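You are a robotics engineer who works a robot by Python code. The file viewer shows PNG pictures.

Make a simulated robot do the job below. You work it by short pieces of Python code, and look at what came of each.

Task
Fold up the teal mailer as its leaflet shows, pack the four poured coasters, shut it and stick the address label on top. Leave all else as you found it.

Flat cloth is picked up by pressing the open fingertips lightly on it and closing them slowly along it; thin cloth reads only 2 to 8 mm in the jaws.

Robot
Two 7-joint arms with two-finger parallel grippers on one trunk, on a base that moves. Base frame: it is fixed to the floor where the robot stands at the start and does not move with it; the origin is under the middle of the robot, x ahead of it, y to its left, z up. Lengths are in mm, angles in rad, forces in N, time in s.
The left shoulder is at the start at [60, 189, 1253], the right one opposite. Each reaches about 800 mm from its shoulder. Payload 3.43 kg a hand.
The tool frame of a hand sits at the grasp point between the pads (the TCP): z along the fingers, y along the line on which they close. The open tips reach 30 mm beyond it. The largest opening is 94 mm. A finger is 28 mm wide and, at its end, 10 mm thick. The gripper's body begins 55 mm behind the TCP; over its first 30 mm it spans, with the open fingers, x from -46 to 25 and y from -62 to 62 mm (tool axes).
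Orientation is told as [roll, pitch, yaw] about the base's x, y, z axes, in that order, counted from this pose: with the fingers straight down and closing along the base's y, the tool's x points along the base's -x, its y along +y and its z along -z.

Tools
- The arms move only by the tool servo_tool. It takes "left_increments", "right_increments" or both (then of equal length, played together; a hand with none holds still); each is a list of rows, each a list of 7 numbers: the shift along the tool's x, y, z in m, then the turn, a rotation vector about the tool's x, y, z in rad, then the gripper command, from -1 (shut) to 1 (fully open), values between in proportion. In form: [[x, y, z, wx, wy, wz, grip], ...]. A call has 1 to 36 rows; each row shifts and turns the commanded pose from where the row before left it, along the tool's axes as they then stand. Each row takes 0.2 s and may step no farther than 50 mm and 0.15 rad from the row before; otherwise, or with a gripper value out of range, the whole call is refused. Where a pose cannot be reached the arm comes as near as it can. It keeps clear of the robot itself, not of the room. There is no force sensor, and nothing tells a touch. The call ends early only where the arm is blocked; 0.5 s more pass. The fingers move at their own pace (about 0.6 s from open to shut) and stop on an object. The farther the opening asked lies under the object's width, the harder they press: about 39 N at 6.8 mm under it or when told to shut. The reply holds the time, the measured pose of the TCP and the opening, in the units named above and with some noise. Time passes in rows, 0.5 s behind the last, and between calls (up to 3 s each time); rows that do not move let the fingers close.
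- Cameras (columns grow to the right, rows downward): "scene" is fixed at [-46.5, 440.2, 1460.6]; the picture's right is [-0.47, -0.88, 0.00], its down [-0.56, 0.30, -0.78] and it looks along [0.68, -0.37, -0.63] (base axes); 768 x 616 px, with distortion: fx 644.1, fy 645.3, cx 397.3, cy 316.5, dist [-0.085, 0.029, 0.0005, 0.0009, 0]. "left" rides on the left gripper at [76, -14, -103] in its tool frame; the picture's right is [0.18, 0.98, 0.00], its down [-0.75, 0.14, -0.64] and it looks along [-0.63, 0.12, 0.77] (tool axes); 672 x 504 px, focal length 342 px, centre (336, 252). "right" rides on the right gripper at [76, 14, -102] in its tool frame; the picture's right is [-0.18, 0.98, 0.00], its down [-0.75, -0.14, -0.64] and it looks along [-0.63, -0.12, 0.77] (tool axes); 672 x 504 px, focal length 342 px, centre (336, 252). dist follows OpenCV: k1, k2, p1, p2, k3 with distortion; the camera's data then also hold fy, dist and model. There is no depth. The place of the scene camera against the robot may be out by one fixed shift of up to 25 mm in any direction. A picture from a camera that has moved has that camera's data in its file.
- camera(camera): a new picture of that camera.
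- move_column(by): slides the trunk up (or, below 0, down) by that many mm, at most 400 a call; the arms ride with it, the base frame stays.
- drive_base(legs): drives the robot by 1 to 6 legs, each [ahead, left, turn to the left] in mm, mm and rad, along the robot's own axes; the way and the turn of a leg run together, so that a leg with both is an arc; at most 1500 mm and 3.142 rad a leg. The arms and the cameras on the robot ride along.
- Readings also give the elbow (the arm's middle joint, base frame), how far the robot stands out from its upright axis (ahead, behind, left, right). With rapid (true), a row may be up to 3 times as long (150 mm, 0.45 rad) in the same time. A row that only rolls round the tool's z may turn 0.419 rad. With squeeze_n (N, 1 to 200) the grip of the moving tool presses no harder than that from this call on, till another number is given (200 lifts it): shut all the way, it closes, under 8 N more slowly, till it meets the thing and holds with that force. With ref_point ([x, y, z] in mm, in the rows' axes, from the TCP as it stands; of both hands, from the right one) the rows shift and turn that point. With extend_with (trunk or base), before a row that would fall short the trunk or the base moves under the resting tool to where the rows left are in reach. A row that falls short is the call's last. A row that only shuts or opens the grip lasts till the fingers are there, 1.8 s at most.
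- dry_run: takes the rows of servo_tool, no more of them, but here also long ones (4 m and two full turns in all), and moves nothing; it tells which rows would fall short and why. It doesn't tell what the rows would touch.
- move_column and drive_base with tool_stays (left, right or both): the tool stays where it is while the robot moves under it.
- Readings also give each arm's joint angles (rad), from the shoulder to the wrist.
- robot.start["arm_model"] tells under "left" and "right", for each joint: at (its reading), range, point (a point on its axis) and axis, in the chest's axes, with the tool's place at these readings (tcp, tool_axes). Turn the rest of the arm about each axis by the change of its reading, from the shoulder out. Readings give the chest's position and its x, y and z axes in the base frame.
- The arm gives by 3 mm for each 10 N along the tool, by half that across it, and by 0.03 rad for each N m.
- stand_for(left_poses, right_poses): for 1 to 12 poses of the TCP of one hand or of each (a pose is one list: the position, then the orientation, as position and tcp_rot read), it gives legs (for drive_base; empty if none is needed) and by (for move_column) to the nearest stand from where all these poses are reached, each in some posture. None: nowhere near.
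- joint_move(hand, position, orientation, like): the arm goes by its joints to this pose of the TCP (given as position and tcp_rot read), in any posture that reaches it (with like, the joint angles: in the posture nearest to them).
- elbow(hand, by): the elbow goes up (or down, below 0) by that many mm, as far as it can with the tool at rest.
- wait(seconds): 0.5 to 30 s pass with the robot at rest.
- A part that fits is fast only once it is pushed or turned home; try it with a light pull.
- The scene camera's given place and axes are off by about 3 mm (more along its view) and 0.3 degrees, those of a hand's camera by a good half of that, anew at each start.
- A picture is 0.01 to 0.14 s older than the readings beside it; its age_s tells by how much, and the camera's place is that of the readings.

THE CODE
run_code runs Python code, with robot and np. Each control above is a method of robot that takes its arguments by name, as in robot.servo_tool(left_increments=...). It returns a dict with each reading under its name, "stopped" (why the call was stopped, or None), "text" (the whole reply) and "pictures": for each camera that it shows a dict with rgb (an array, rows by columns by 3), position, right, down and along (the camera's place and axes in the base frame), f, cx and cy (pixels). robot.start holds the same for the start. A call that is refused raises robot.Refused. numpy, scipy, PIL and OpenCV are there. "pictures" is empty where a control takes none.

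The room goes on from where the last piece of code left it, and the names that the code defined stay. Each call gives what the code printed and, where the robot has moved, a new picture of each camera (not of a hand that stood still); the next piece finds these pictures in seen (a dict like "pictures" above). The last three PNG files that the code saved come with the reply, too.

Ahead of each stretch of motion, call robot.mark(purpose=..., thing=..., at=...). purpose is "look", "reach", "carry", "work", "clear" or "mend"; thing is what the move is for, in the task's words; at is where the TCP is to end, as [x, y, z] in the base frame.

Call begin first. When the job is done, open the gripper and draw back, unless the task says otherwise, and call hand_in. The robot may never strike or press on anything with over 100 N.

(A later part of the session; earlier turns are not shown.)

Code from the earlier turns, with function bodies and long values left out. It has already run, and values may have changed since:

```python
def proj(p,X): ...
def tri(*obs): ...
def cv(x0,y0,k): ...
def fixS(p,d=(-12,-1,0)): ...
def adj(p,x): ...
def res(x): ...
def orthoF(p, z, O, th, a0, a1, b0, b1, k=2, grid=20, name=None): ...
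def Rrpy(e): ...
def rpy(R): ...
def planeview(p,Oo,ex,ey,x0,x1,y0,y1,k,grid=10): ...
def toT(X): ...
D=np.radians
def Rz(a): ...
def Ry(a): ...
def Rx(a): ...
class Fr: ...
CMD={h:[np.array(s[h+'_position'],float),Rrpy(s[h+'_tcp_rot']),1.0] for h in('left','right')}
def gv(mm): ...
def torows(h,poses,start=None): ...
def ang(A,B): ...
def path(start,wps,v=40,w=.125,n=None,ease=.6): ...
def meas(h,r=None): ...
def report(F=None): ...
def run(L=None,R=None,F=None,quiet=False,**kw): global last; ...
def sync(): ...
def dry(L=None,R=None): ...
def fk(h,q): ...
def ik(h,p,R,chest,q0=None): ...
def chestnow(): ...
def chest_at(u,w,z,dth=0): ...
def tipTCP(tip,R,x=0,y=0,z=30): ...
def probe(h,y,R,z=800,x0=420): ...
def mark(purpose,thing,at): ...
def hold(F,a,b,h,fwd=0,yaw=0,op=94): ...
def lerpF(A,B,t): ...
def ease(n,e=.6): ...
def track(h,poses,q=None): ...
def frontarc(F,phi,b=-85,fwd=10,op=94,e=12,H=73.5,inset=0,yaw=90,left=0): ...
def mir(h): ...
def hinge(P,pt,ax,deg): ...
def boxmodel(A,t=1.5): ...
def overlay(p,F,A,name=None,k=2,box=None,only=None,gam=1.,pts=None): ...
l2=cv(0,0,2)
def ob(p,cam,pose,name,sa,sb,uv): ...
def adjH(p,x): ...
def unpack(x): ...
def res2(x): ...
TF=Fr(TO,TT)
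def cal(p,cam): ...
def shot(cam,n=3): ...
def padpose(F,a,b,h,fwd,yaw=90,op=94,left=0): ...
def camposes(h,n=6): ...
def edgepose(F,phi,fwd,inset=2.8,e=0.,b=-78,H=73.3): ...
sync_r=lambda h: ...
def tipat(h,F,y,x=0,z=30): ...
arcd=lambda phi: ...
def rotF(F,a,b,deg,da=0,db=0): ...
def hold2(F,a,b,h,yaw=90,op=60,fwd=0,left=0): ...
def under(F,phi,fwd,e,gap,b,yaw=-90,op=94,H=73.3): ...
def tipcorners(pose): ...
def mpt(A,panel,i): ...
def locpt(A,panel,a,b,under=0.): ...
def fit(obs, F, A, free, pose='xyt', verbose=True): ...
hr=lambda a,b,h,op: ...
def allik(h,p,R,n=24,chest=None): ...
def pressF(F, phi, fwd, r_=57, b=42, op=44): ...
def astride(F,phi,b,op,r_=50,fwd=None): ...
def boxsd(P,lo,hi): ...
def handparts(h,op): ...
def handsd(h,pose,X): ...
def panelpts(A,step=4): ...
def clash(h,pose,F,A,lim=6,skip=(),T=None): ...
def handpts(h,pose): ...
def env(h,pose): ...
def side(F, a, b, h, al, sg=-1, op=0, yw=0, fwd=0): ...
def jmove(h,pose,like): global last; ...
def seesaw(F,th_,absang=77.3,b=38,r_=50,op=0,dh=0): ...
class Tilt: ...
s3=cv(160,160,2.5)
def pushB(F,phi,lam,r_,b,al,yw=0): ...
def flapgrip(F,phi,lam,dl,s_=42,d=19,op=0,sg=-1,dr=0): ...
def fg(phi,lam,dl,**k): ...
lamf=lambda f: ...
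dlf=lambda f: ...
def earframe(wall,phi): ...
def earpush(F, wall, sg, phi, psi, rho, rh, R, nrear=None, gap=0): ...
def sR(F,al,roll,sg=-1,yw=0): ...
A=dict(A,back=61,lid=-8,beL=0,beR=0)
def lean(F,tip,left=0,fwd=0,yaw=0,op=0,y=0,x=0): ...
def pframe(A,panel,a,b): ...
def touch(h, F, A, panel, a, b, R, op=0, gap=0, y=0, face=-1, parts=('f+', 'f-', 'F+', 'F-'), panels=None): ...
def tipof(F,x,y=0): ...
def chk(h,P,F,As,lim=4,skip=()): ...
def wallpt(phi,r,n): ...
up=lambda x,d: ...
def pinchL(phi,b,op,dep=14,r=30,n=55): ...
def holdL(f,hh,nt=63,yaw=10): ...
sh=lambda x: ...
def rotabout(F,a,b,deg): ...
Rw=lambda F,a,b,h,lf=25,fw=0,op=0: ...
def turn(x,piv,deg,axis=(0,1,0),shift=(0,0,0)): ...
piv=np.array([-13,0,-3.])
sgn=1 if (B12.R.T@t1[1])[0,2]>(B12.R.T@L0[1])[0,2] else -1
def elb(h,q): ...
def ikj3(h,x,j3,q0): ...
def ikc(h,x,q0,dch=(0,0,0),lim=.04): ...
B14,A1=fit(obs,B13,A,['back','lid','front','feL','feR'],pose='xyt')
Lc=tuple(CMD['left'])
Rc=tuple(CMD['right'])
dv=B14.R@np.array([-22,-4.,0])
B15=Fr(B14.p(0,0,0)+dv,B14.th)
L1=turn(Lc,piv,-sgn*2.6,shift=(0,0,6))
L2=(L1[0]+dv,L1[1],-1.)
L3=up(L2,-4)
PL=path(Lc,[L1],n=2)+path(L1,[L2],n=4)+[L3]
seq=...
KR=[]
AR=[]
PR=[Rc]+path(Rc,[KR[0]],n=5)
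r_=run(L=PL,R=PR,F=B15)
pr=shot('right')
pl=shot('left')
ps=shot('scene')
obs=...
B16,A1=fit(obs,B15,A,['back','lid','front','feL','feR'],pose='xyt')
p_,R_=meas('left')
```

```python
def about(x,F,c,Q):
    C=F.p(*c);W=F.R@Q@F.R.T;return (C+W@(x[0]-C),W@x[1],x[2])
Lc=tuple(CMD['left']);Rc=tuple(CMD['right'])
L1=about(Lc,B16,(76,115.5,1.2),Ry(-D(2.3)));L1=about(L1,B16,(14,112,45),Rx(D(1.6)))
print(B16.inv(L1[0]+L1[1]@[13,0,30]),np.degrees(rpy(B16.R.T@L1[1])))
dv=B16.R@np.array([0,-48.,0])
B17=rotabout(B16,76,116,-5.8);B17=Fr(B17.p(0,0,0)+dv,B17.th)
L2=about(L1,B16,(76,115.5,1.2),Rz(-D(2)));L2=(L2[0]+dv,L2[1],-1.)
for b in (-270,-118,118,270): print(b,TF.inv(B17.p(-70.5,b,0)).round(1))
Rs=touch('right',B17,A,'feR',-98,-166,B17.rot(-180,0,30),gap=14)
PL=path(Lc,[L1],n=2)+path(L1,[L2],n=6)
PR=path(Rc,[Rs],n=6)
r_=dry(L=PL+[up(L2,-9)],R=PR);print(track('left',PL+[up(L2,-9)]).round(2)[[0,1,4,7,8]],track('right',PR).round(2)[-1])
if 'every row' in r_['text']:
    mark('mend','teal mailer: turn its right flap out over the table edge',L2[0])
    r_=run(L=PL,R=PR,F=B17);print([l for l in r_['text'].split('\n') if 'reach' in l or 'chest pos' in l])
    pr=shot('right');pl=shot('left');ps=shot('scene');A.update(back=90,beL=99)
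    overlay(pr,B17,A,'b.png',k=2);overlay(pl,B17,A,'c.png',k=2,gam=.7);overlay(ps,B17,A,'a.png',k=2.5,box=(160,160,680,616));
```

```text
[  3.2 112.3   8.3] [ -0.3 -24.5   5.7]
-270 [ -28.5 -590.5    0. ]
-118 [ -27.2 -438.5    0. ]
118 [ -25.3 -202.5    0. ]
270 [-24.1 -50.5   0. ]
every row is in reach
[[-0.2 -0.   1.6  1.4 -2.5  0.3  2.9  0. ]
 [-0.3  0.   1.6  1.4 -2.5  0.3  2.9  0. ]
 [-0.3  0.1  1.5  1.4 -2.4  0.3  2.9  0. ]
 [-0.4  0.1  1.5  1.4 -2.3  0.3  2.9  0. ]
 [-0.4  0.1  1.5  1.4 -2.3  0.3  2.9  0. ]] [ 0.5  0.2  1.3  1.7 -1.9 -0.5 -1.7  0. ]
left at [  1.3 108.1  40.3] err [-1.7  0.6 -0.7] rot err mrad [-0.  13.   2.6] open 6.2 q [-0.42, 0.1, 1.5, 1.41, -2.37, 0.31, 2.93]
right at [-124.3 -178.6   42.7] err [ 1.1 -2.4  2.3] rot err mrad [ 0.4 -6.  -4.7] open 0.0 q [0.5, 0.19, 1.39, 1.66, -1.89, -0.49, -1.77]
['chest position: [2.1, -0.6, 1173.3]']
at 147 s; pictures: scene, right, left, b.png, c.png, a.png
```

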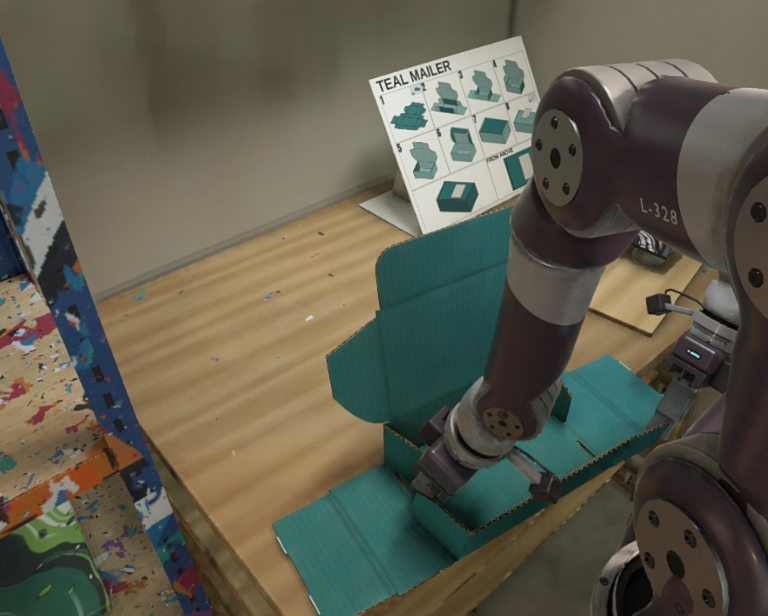

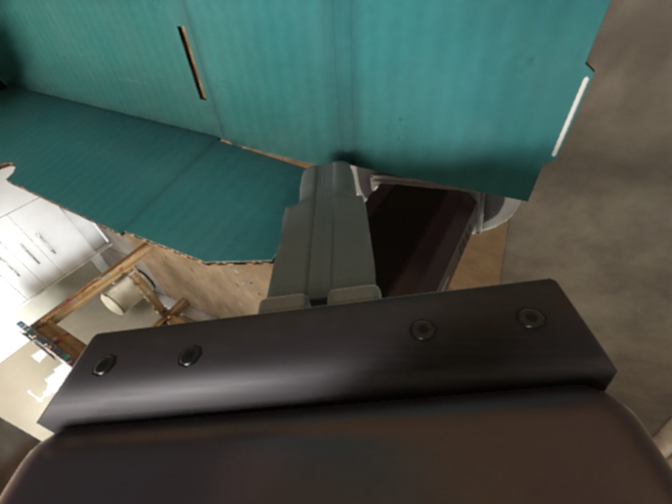

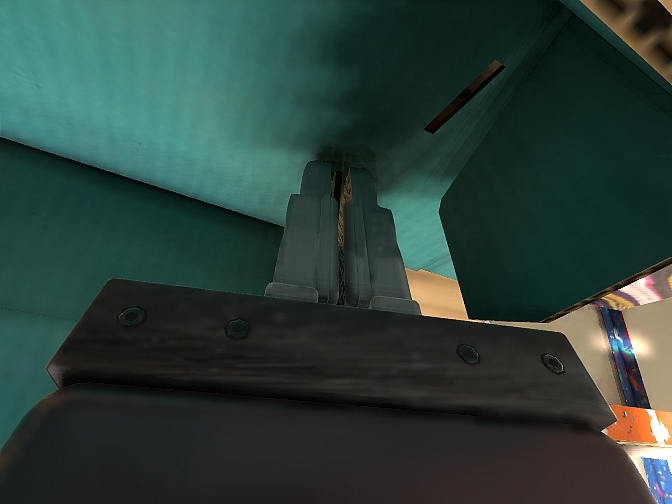

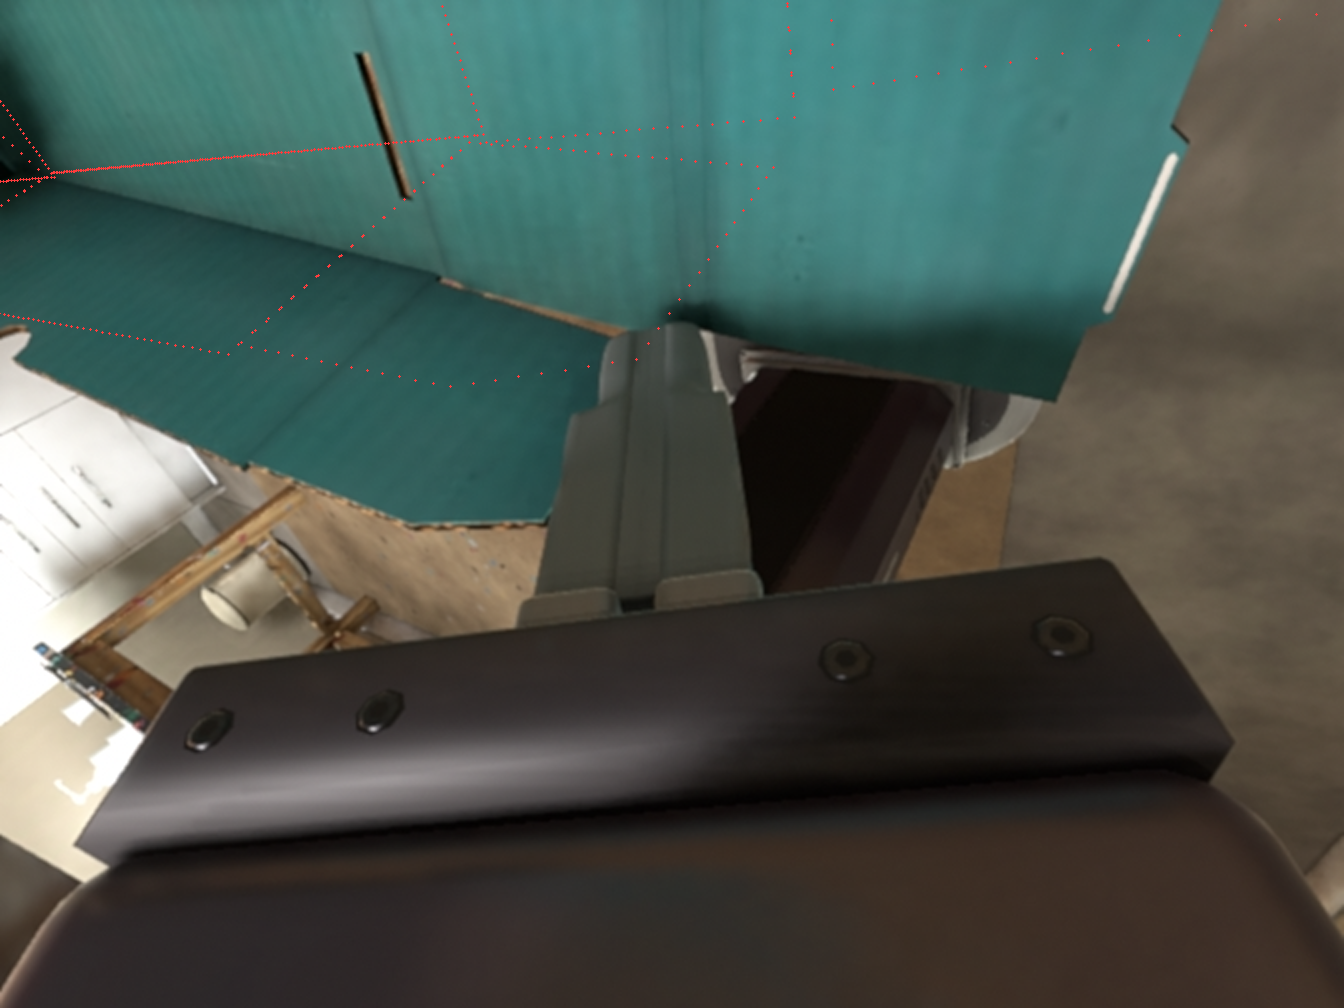

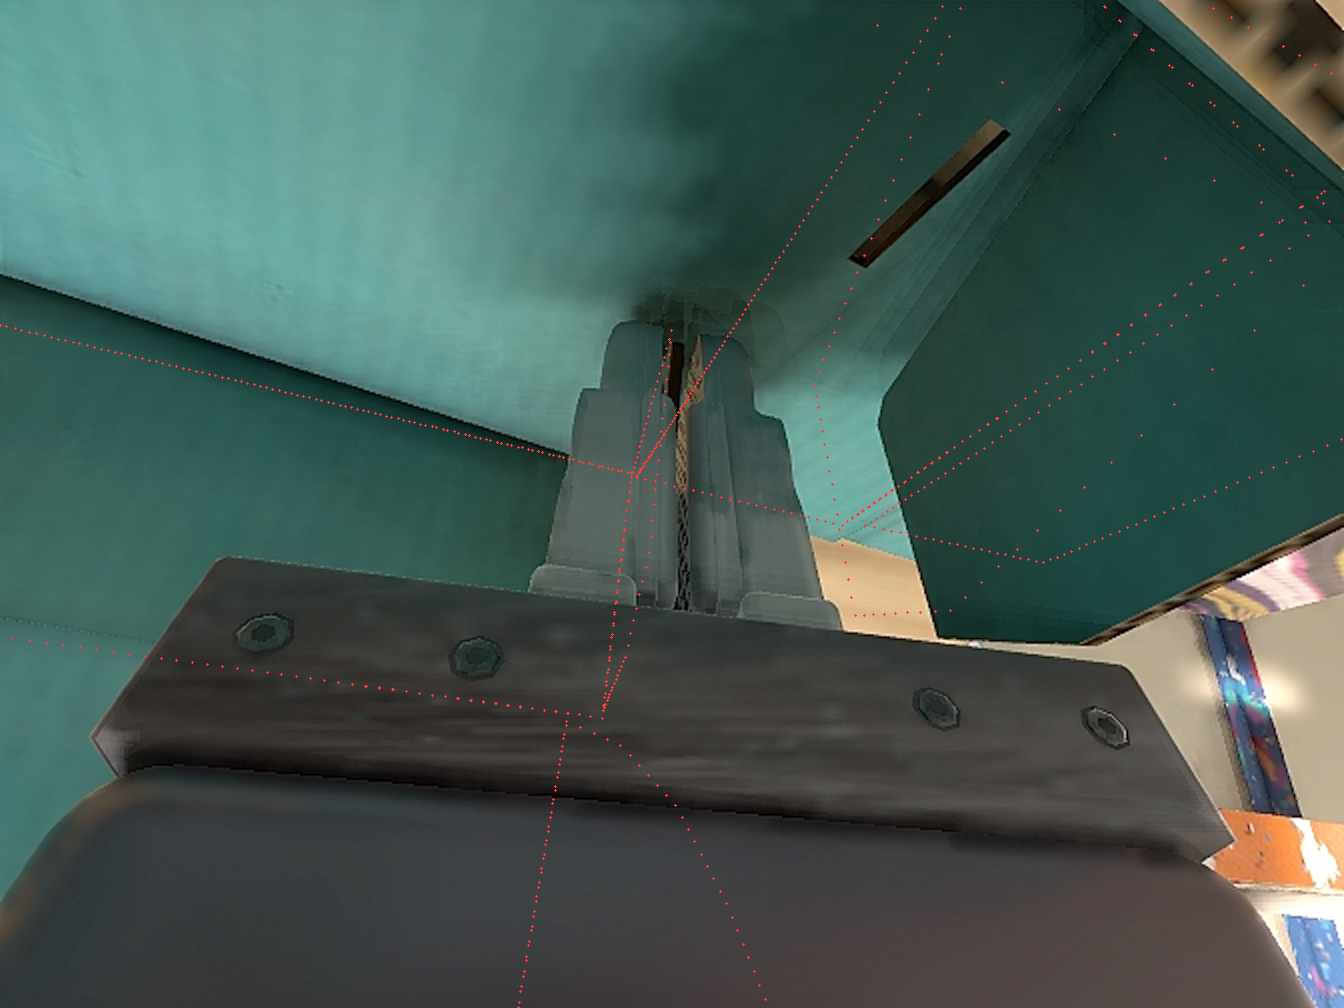

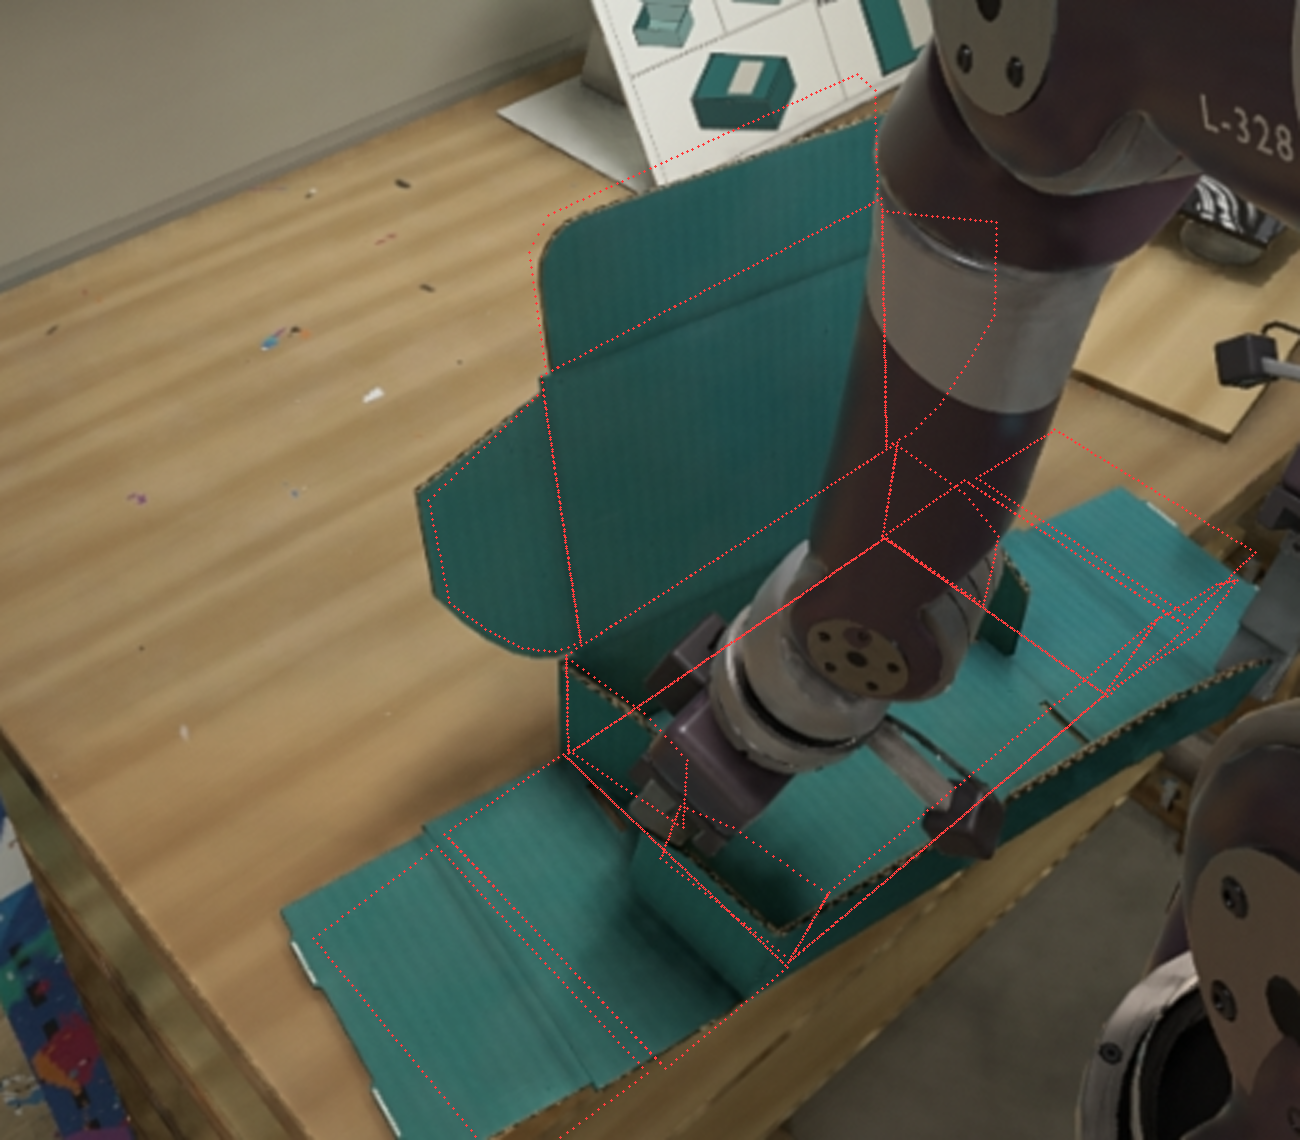

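```python
obs=[(ps,'inL',70.5,269.5,s3(281,912)),(ps,'outL',77.5,191,s3(421,827)),(ps,'outL',-77.5,191,s3(597,1088)),(ps,'inR',70.5,-269.5,s3(1121,487)),(ps,'floor',76,118,s3(566,758)),
(ps,'back',149,116,s3(561,659)),(ps,'dustL',268,171,s3(416,490)),(ps,'dustL',214,171,s3(434,594)),(ps,'beR',131,-188,s3(1028,592)),(ps,'beR',80,-188,s3(1016,655)),
(ps,'front',-149.5,116,s3(780,933)),(ps,'floor',-27,-111.5,s3(1043,704)),(ps,'feR',-131,-188,s3(1270,662)),
(pl,'feL',-144,163,l2(1083,642)),(pl,'feL',-131,188,l2(937,636)),(pl,'floor',-27,111.5,l2(858,263)),(pl,'floor',-53,111.5,l2(1000,127)),
(pr,'floor',-76,-116,l2(438,277)),(pr,'front',-149.5,-116,l2(247,467)),(pr,'feR',-131,-188,l2(547,521)),(pr,'feR',-144,-163,l2(415,526)),(pr,'floor',-53,-111.5,l2(406,198)),(pr,'floor',-27,-111.5,l2(362,54)),(pr,'inR',-70.5,-269.5,l2(1056,401))]
B18,A1=fit(obs,rotabout(B17,76,116,-10),A,['back','lid','front','feL','feR','beR'],pose='xyt')
_=fit(obs,B18,A,['back','lid','front','feL','feR','beR','outL','outR'],pose='all')
A.update(A1)
print(TF.inv(B18.p(0,0,0)),np.degrees(B18.th-TF.th))
for b in (-270,-118,118,270): print(b,TF.inv(B18.p(-70.5,b,0)).round(1),TF.inv(B18.p(0,b,0)).round(1))
p_,R_=meas('left');print('L tip',tipat('left',B18,0,13),'palm edge',B18.inv(p_+R_@[25,27,-57]),np.degrees(rpy(B18.R.T@R_)))
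print('R tip',tipat('right',B18,0),clash('right',(*meas('right'),-1),B18,A,lim=8))
overlay(pr,B18,A,'b.png',k=2);
```

```text
shift [ 1.2  2.8 -0. ] rot [ 0.  -0.   1.6] {'back': np.float64(89.8), 'lid': np.float64(-10.2), 'front': np.float64(78.4), 'feL': np.float64(79.5), 'feR': np.float64(-3.7), 'beR': np.float64(89.3)} res [-0.6 -0.3  1.6 -0.8  0.8 -0.   0.7 -0.9 -3.2  1.6 -0.8  0.9 -0.8  0.6
 -0.3  0.7  0.8 -1.4 -1.2  0.7 -1.6 -0.6  1.1  0.5  0.7 -2.8  0.9  1.2
 -0.8 -0.3  5.5 -9.1 -6.5  1.9  2.8 -0.5 -4.6  2.5 -1.8  1.3 -3.   1.2
 -0.7 -5.9  2.7  6.4  2.4 -0.4]
shift [-0.3  0.8  0.9] rot [ 0.3 -1.2  0. ] {'back': np.float64(89.7), 'lid': np.float64(-10.7), 'front': np.float64(79.6), 'feL': np.float64(80.0), 'feR': np.float64(-4.5), 'beR': np.float64(89.3), 'outL': np.float64(-1.3), 'outR': np.float64(0.6)} res [-1.1  0.2  1.1 -1.1  0.4  1.3  0.8 -1.9 -3.6  0.5 -0.4  0.2  0.3 -0.4
  0.4 -0.2  1.2 -0.9 -1.3  0.9 -1.7 -0.2  0.9  1.   0.8 -1.   1.4  0.7
 -0.9 -0.9  7.9 -7.3 -3.6  2.9  3.6 -1.1 -2.5  1.   0.4  0.2 -0.3 -0.1
 -0.4 -5.9  2.2  7.  -0.1 -0.5]
[  27.1 -303.4    0. ] -8.895792965498076
-270 [ -84.4 -559.3    0. ] [ -14.7 -570.2    0. ]
-118 [ -60.8 -409.1    0. ] [   8.8 -420.     0. ]
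118 [ -24.4 -176.     0. ] [  45.3 -186.9    0. ]
270 [ -0.8 -25.8   0. ] [ 68.8 -36.7   0. ]
L tip [ 5.3 92.3  7.6] palm edge [-46.9 104.   82.3] [ -0.2 -23.8  18. ]
R tip [ -79.  -194.8   16.7] [('f+', 'feR', 8), ('f-', 'feR', -1)]
at 147 s; pictures: b.png
```

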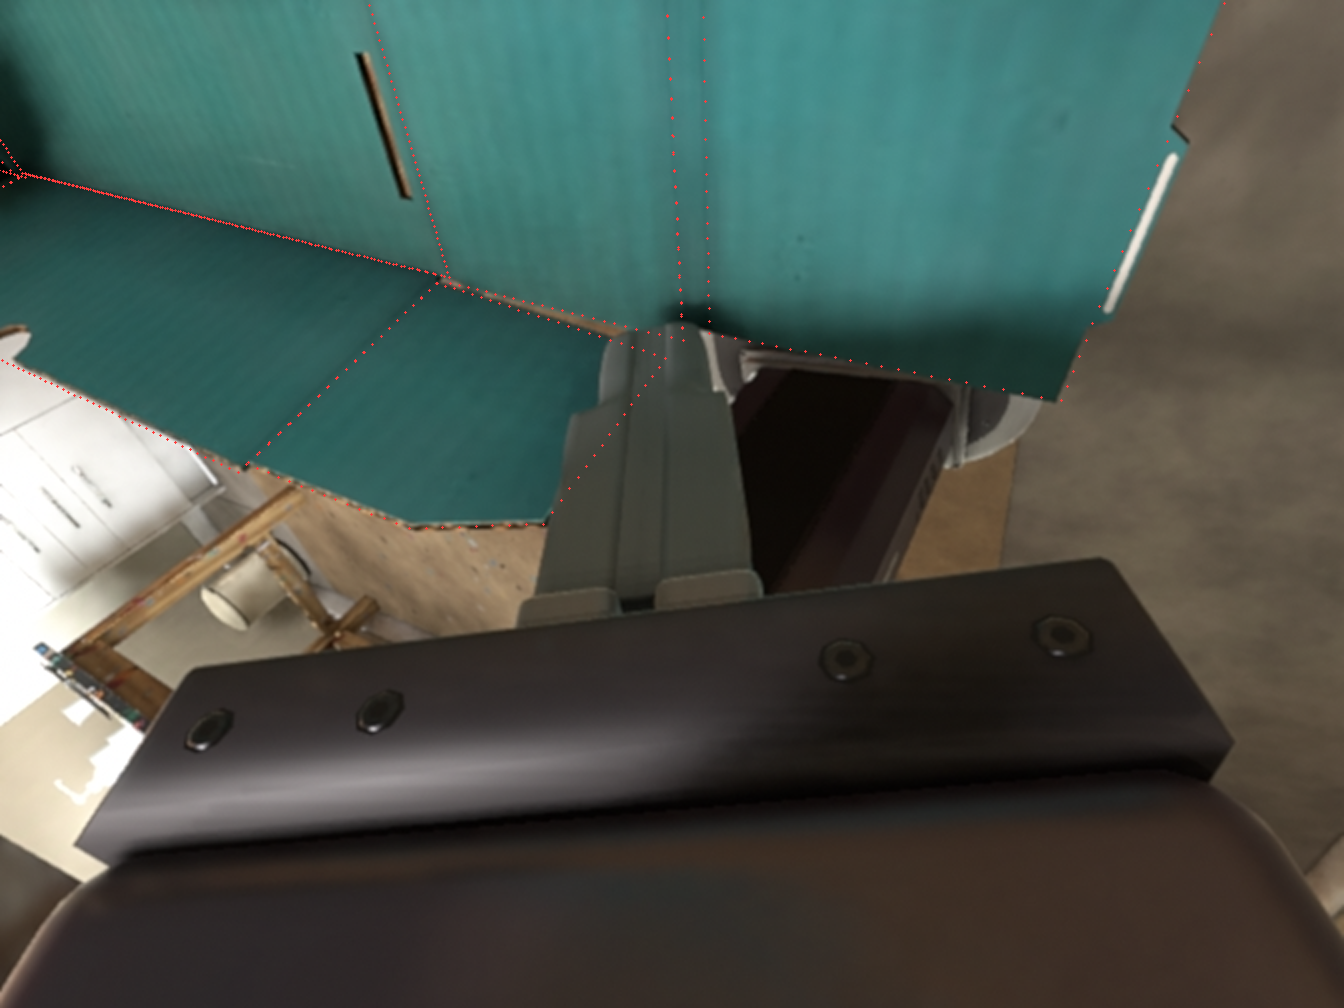

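```python
A.update(back=91,beL=108)
F=B18
seq=[(78.5,-4,5,50,22,30,-6),(83,20,0,50,19,30,-4),(87,50,0,47,18,30,0),(87,80,0,45,20,30,4),(85,110,0,47,19,30,7),(83,135,0,51,17,30,7),(81,160,0,55,15,30,5)]
KR=[];AR=[]
for phi,psi,gap,rho,rh,lf,fw in seq:
    A_={**A,'front':phi,'feR':psi};AR.append(A_);KR.append(touch('right',F,A_,'feR',-76-rh,-116-rho,F.rot(-180,fw,lf),gap=gap))
chk('right',KR,F,AR)
Rc=tuple(CMD['right']);Lc=tuple(CMD['left'])
PRa=path(Rc,[Rw(F,-84,-206,19,30,-2),Rw(F,-112,-203,19,30,-5),KR[0]],v=24);print();chk('right',PRa,F,A)
PRb=path(KR[0],KR[1:],v=17)
L3=(Lc[0]+F.R@[-1,0,-9],Lc[1],-1.)
PL=[Lc]+path(Lc,[L3],n=3)
r_=dry(L=PL,R=PRa+PRb);print(track('right',PRa+PRb).round(2)[::3])
```

```text
[-118. -163.   16.] op 0 [] (99, 204, 586)
[ -80. -170.   21.] op 0 [('f-', 'feR', 3), ('F-', 'feR', 1)] (103, 174, 576)
[ -52. -159.   22.] op 0 [('f-', 'feR', 1)] (110, 164, 558)
[ -35. -134.   25.] op 0 [('f-', 'feR', 1)] (116, 174, 530)
[ -29. -112.   26.] op 0 [('f-', 'feR', 1)] (120, 190, 509)
[-30. -92.  25.] op 0 [('f-', 'feR', 1), ('cam', 'dustR', 2)] (119, 201, 491)
[-45. -70.  23.] op 0 [('f+', 'feR', 3), ('f-', 'feR', 1)] (115, 220, 478)

[ -81. -200.   17.] op 0 [('f-', 'feR', 4)] (104, 167, 605)
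[ -91. -205.   19.] op 0 [] (102, 175, 614)
[-114. -201.   19.] op 0 [] (99, 192, 618)
[-118. -178.   17.] op 0 [] (99, 200, 599)
[-118. -163.   16.] op 0 [] (99, 204, 586)
every row is in reach
[[ 0.6  0.2  1.3  1.7 -1.9 -0.5 -1.7  0. ]
 [ 0.5  0.1  1.4  1.7 -1.8 -0.5 -1.7  0. ]
 [ 0.4  0.2  1.4  1.7 -1.8 -0.5 -1.7  0. ]
 [ 0.3  0.1  1.4  1.6 -1.6 -0.5 -1.6  0. ]
 [ 0.1 -0.   1.6  1.5 -1.3 -0.5 -1.7  0. ]
 [-0.1 -0.   1.6  1.5 -1.2 -0.5 -1.6  0. ]]
at 147 s; pictures: scene
```

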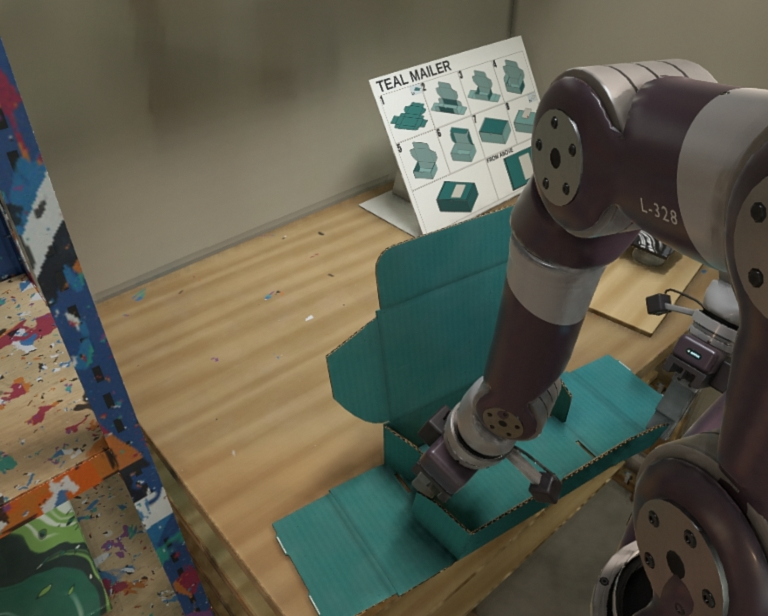

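```python
_run0=run
def run(L=None,R=None,F=None,quiet=False,**kw):
    r_=_run0(L=L,R=R,F=F,quiet=quiet,**kw)
    ex=[l for l in r_['text'].split('\n') if not any(l.startswith(k) for k in('t:','left_','right_','trunk travel','robot x','stands out','chest'))]
    if ex: print('NOTE',ex)
    return r_
def look(F,A,w='rls',gam=.8):
    global pr,pl,ps
    pr=shot('right');pl=shot('left');ps=shot('scene')
    if 'r' in w: overlay(pr,F,A,'b.png',k=2,gam=gam)
    if 'l' in w: overlay(pl,F,A,'c.png',k=2,gam=gam)
    if 's' in w: overlay(ps,F,A,'a.png',k=2.5,box=(160,160,700,616))
mark('reach','teal mailer: right front ear',KR[0][0])
run(L=PL,R=PRa,F=F);look(F,A,'rs')
```

```text
left at [ 5.6 91.3 37.7] err [-0.2 -0.7  5.7] rot err mrad [-3.7 -2.4 -0.3] open 6.1 q [-0.42, 0.1, 1.53, 1.38, -2.38, 0.32, 2.95]
right at [-113.2 -179.4   45.3] err [ 1.7 -1.1  3.2] rot err mrad [-1.8 -2.7 -5.9] open 0.0 q [0.39, 0.09, 1.48, 1.73, -1.71, -0.48, -1.73]
NOTE ["left joints allow a turn about the tool's z of: [6.283, -0.175]", "right joints allow a turn about the tool's z of: [3.142, -1.396]"]
at 149 s; pictures: scene, right, b.png, a.png
```

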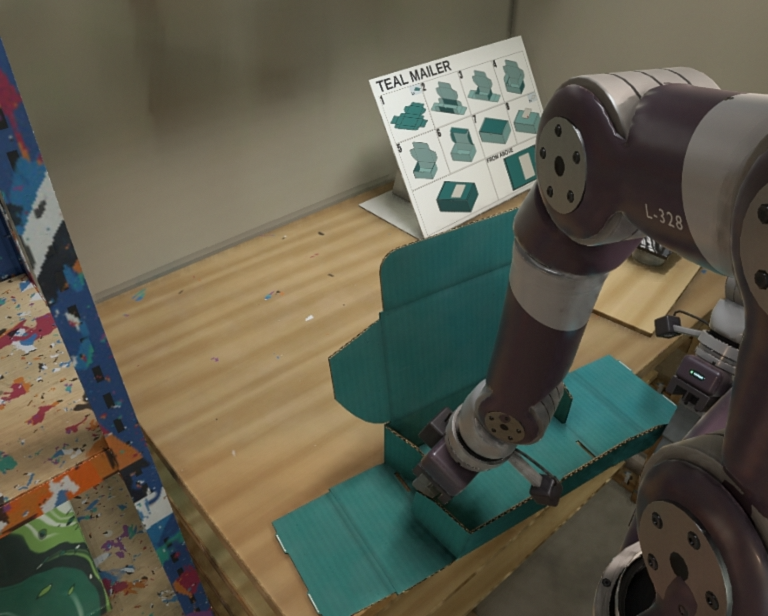

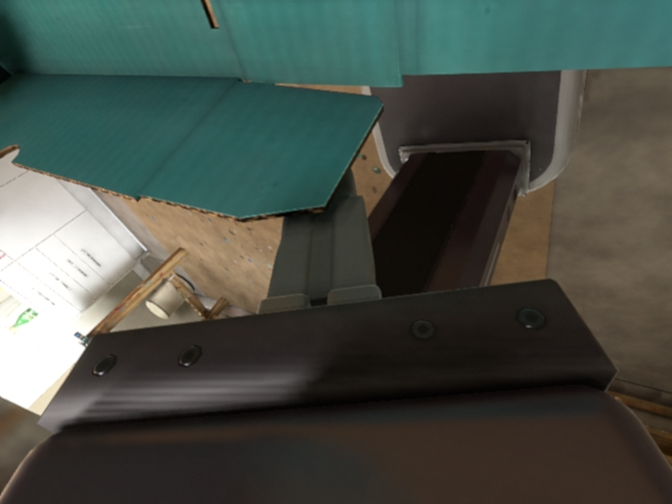

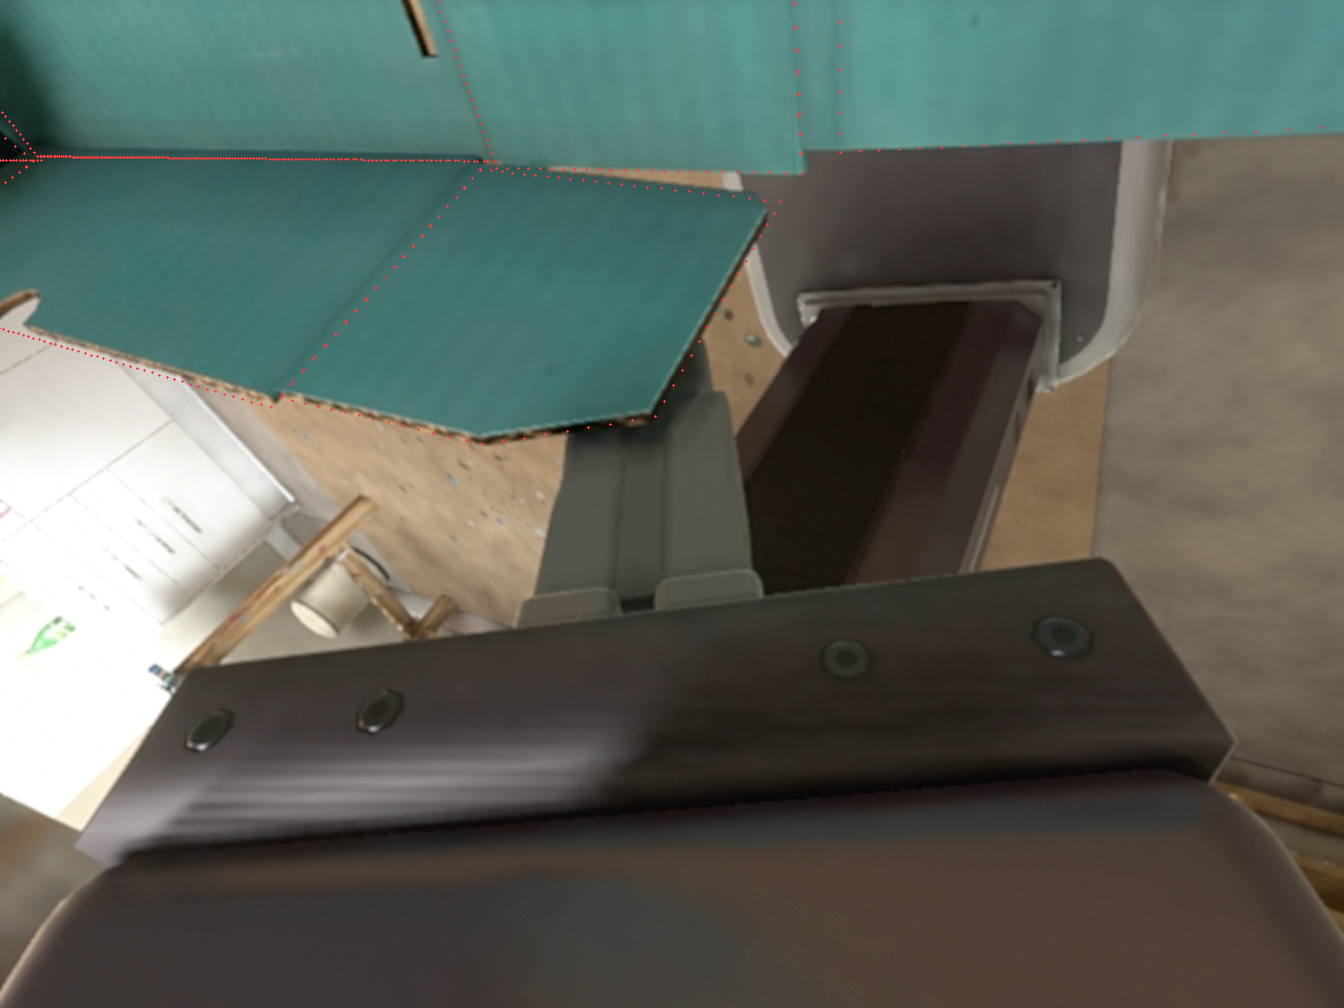

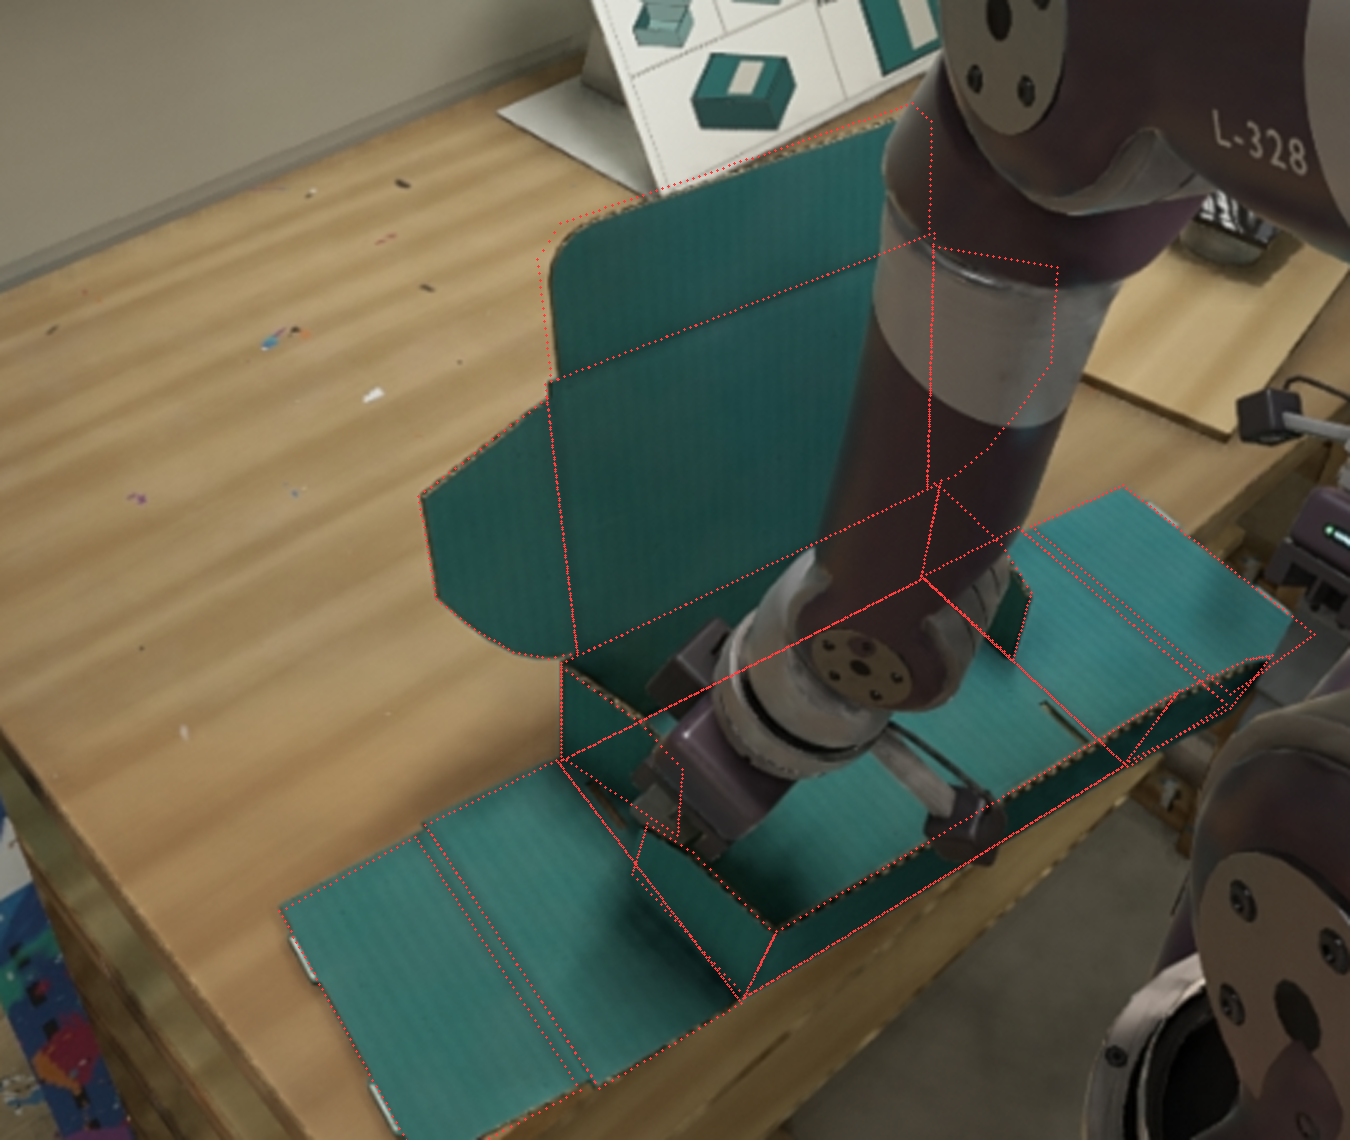

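```python
_run0b=_run0
def run(L=None,R=None,F=None,quiet=False,**kw):
    r_=_run0b(L=L,R=R,F=F,quiet=quiet,**kw)
    ex=[l for l in r_['text'].split('\n') if not any(l.startswith(k) for k in('t:','left_','right_','trunk travel','robot x','stands out','chest','left joints allow','right joints allow'))]
    if ex: print('NOTE',ex)
    return r_
mark('work','teal mailer: fold right front ear in',KR[-1][0])
run(L=[up(tuple(CMD['left']),-3)],R=PRb,F=F)
look(F,{**A,'front':81,'feR':158},'rs')
```

```text
left at [ 5.8 91.  37.6] err [-0.  -1.   8.6] rot err mrad [-2.7 -5.3  0.7] open 6.2 q [-0.42, 0.1, 1.53, 1.38, -2.38, 0.33, 2.95]
right at [-45.7 -84.8  49.5] err [ 1.8 -0.1  1.1] rot err mrad [ 1.5 -6.5 -0.7] open 0.0 q [-0.14, -0.04, 1.62, 1.54, -1.14, -0.52, -1.68]
at 152 s; pictures: scene, right, b.png, a.png
```

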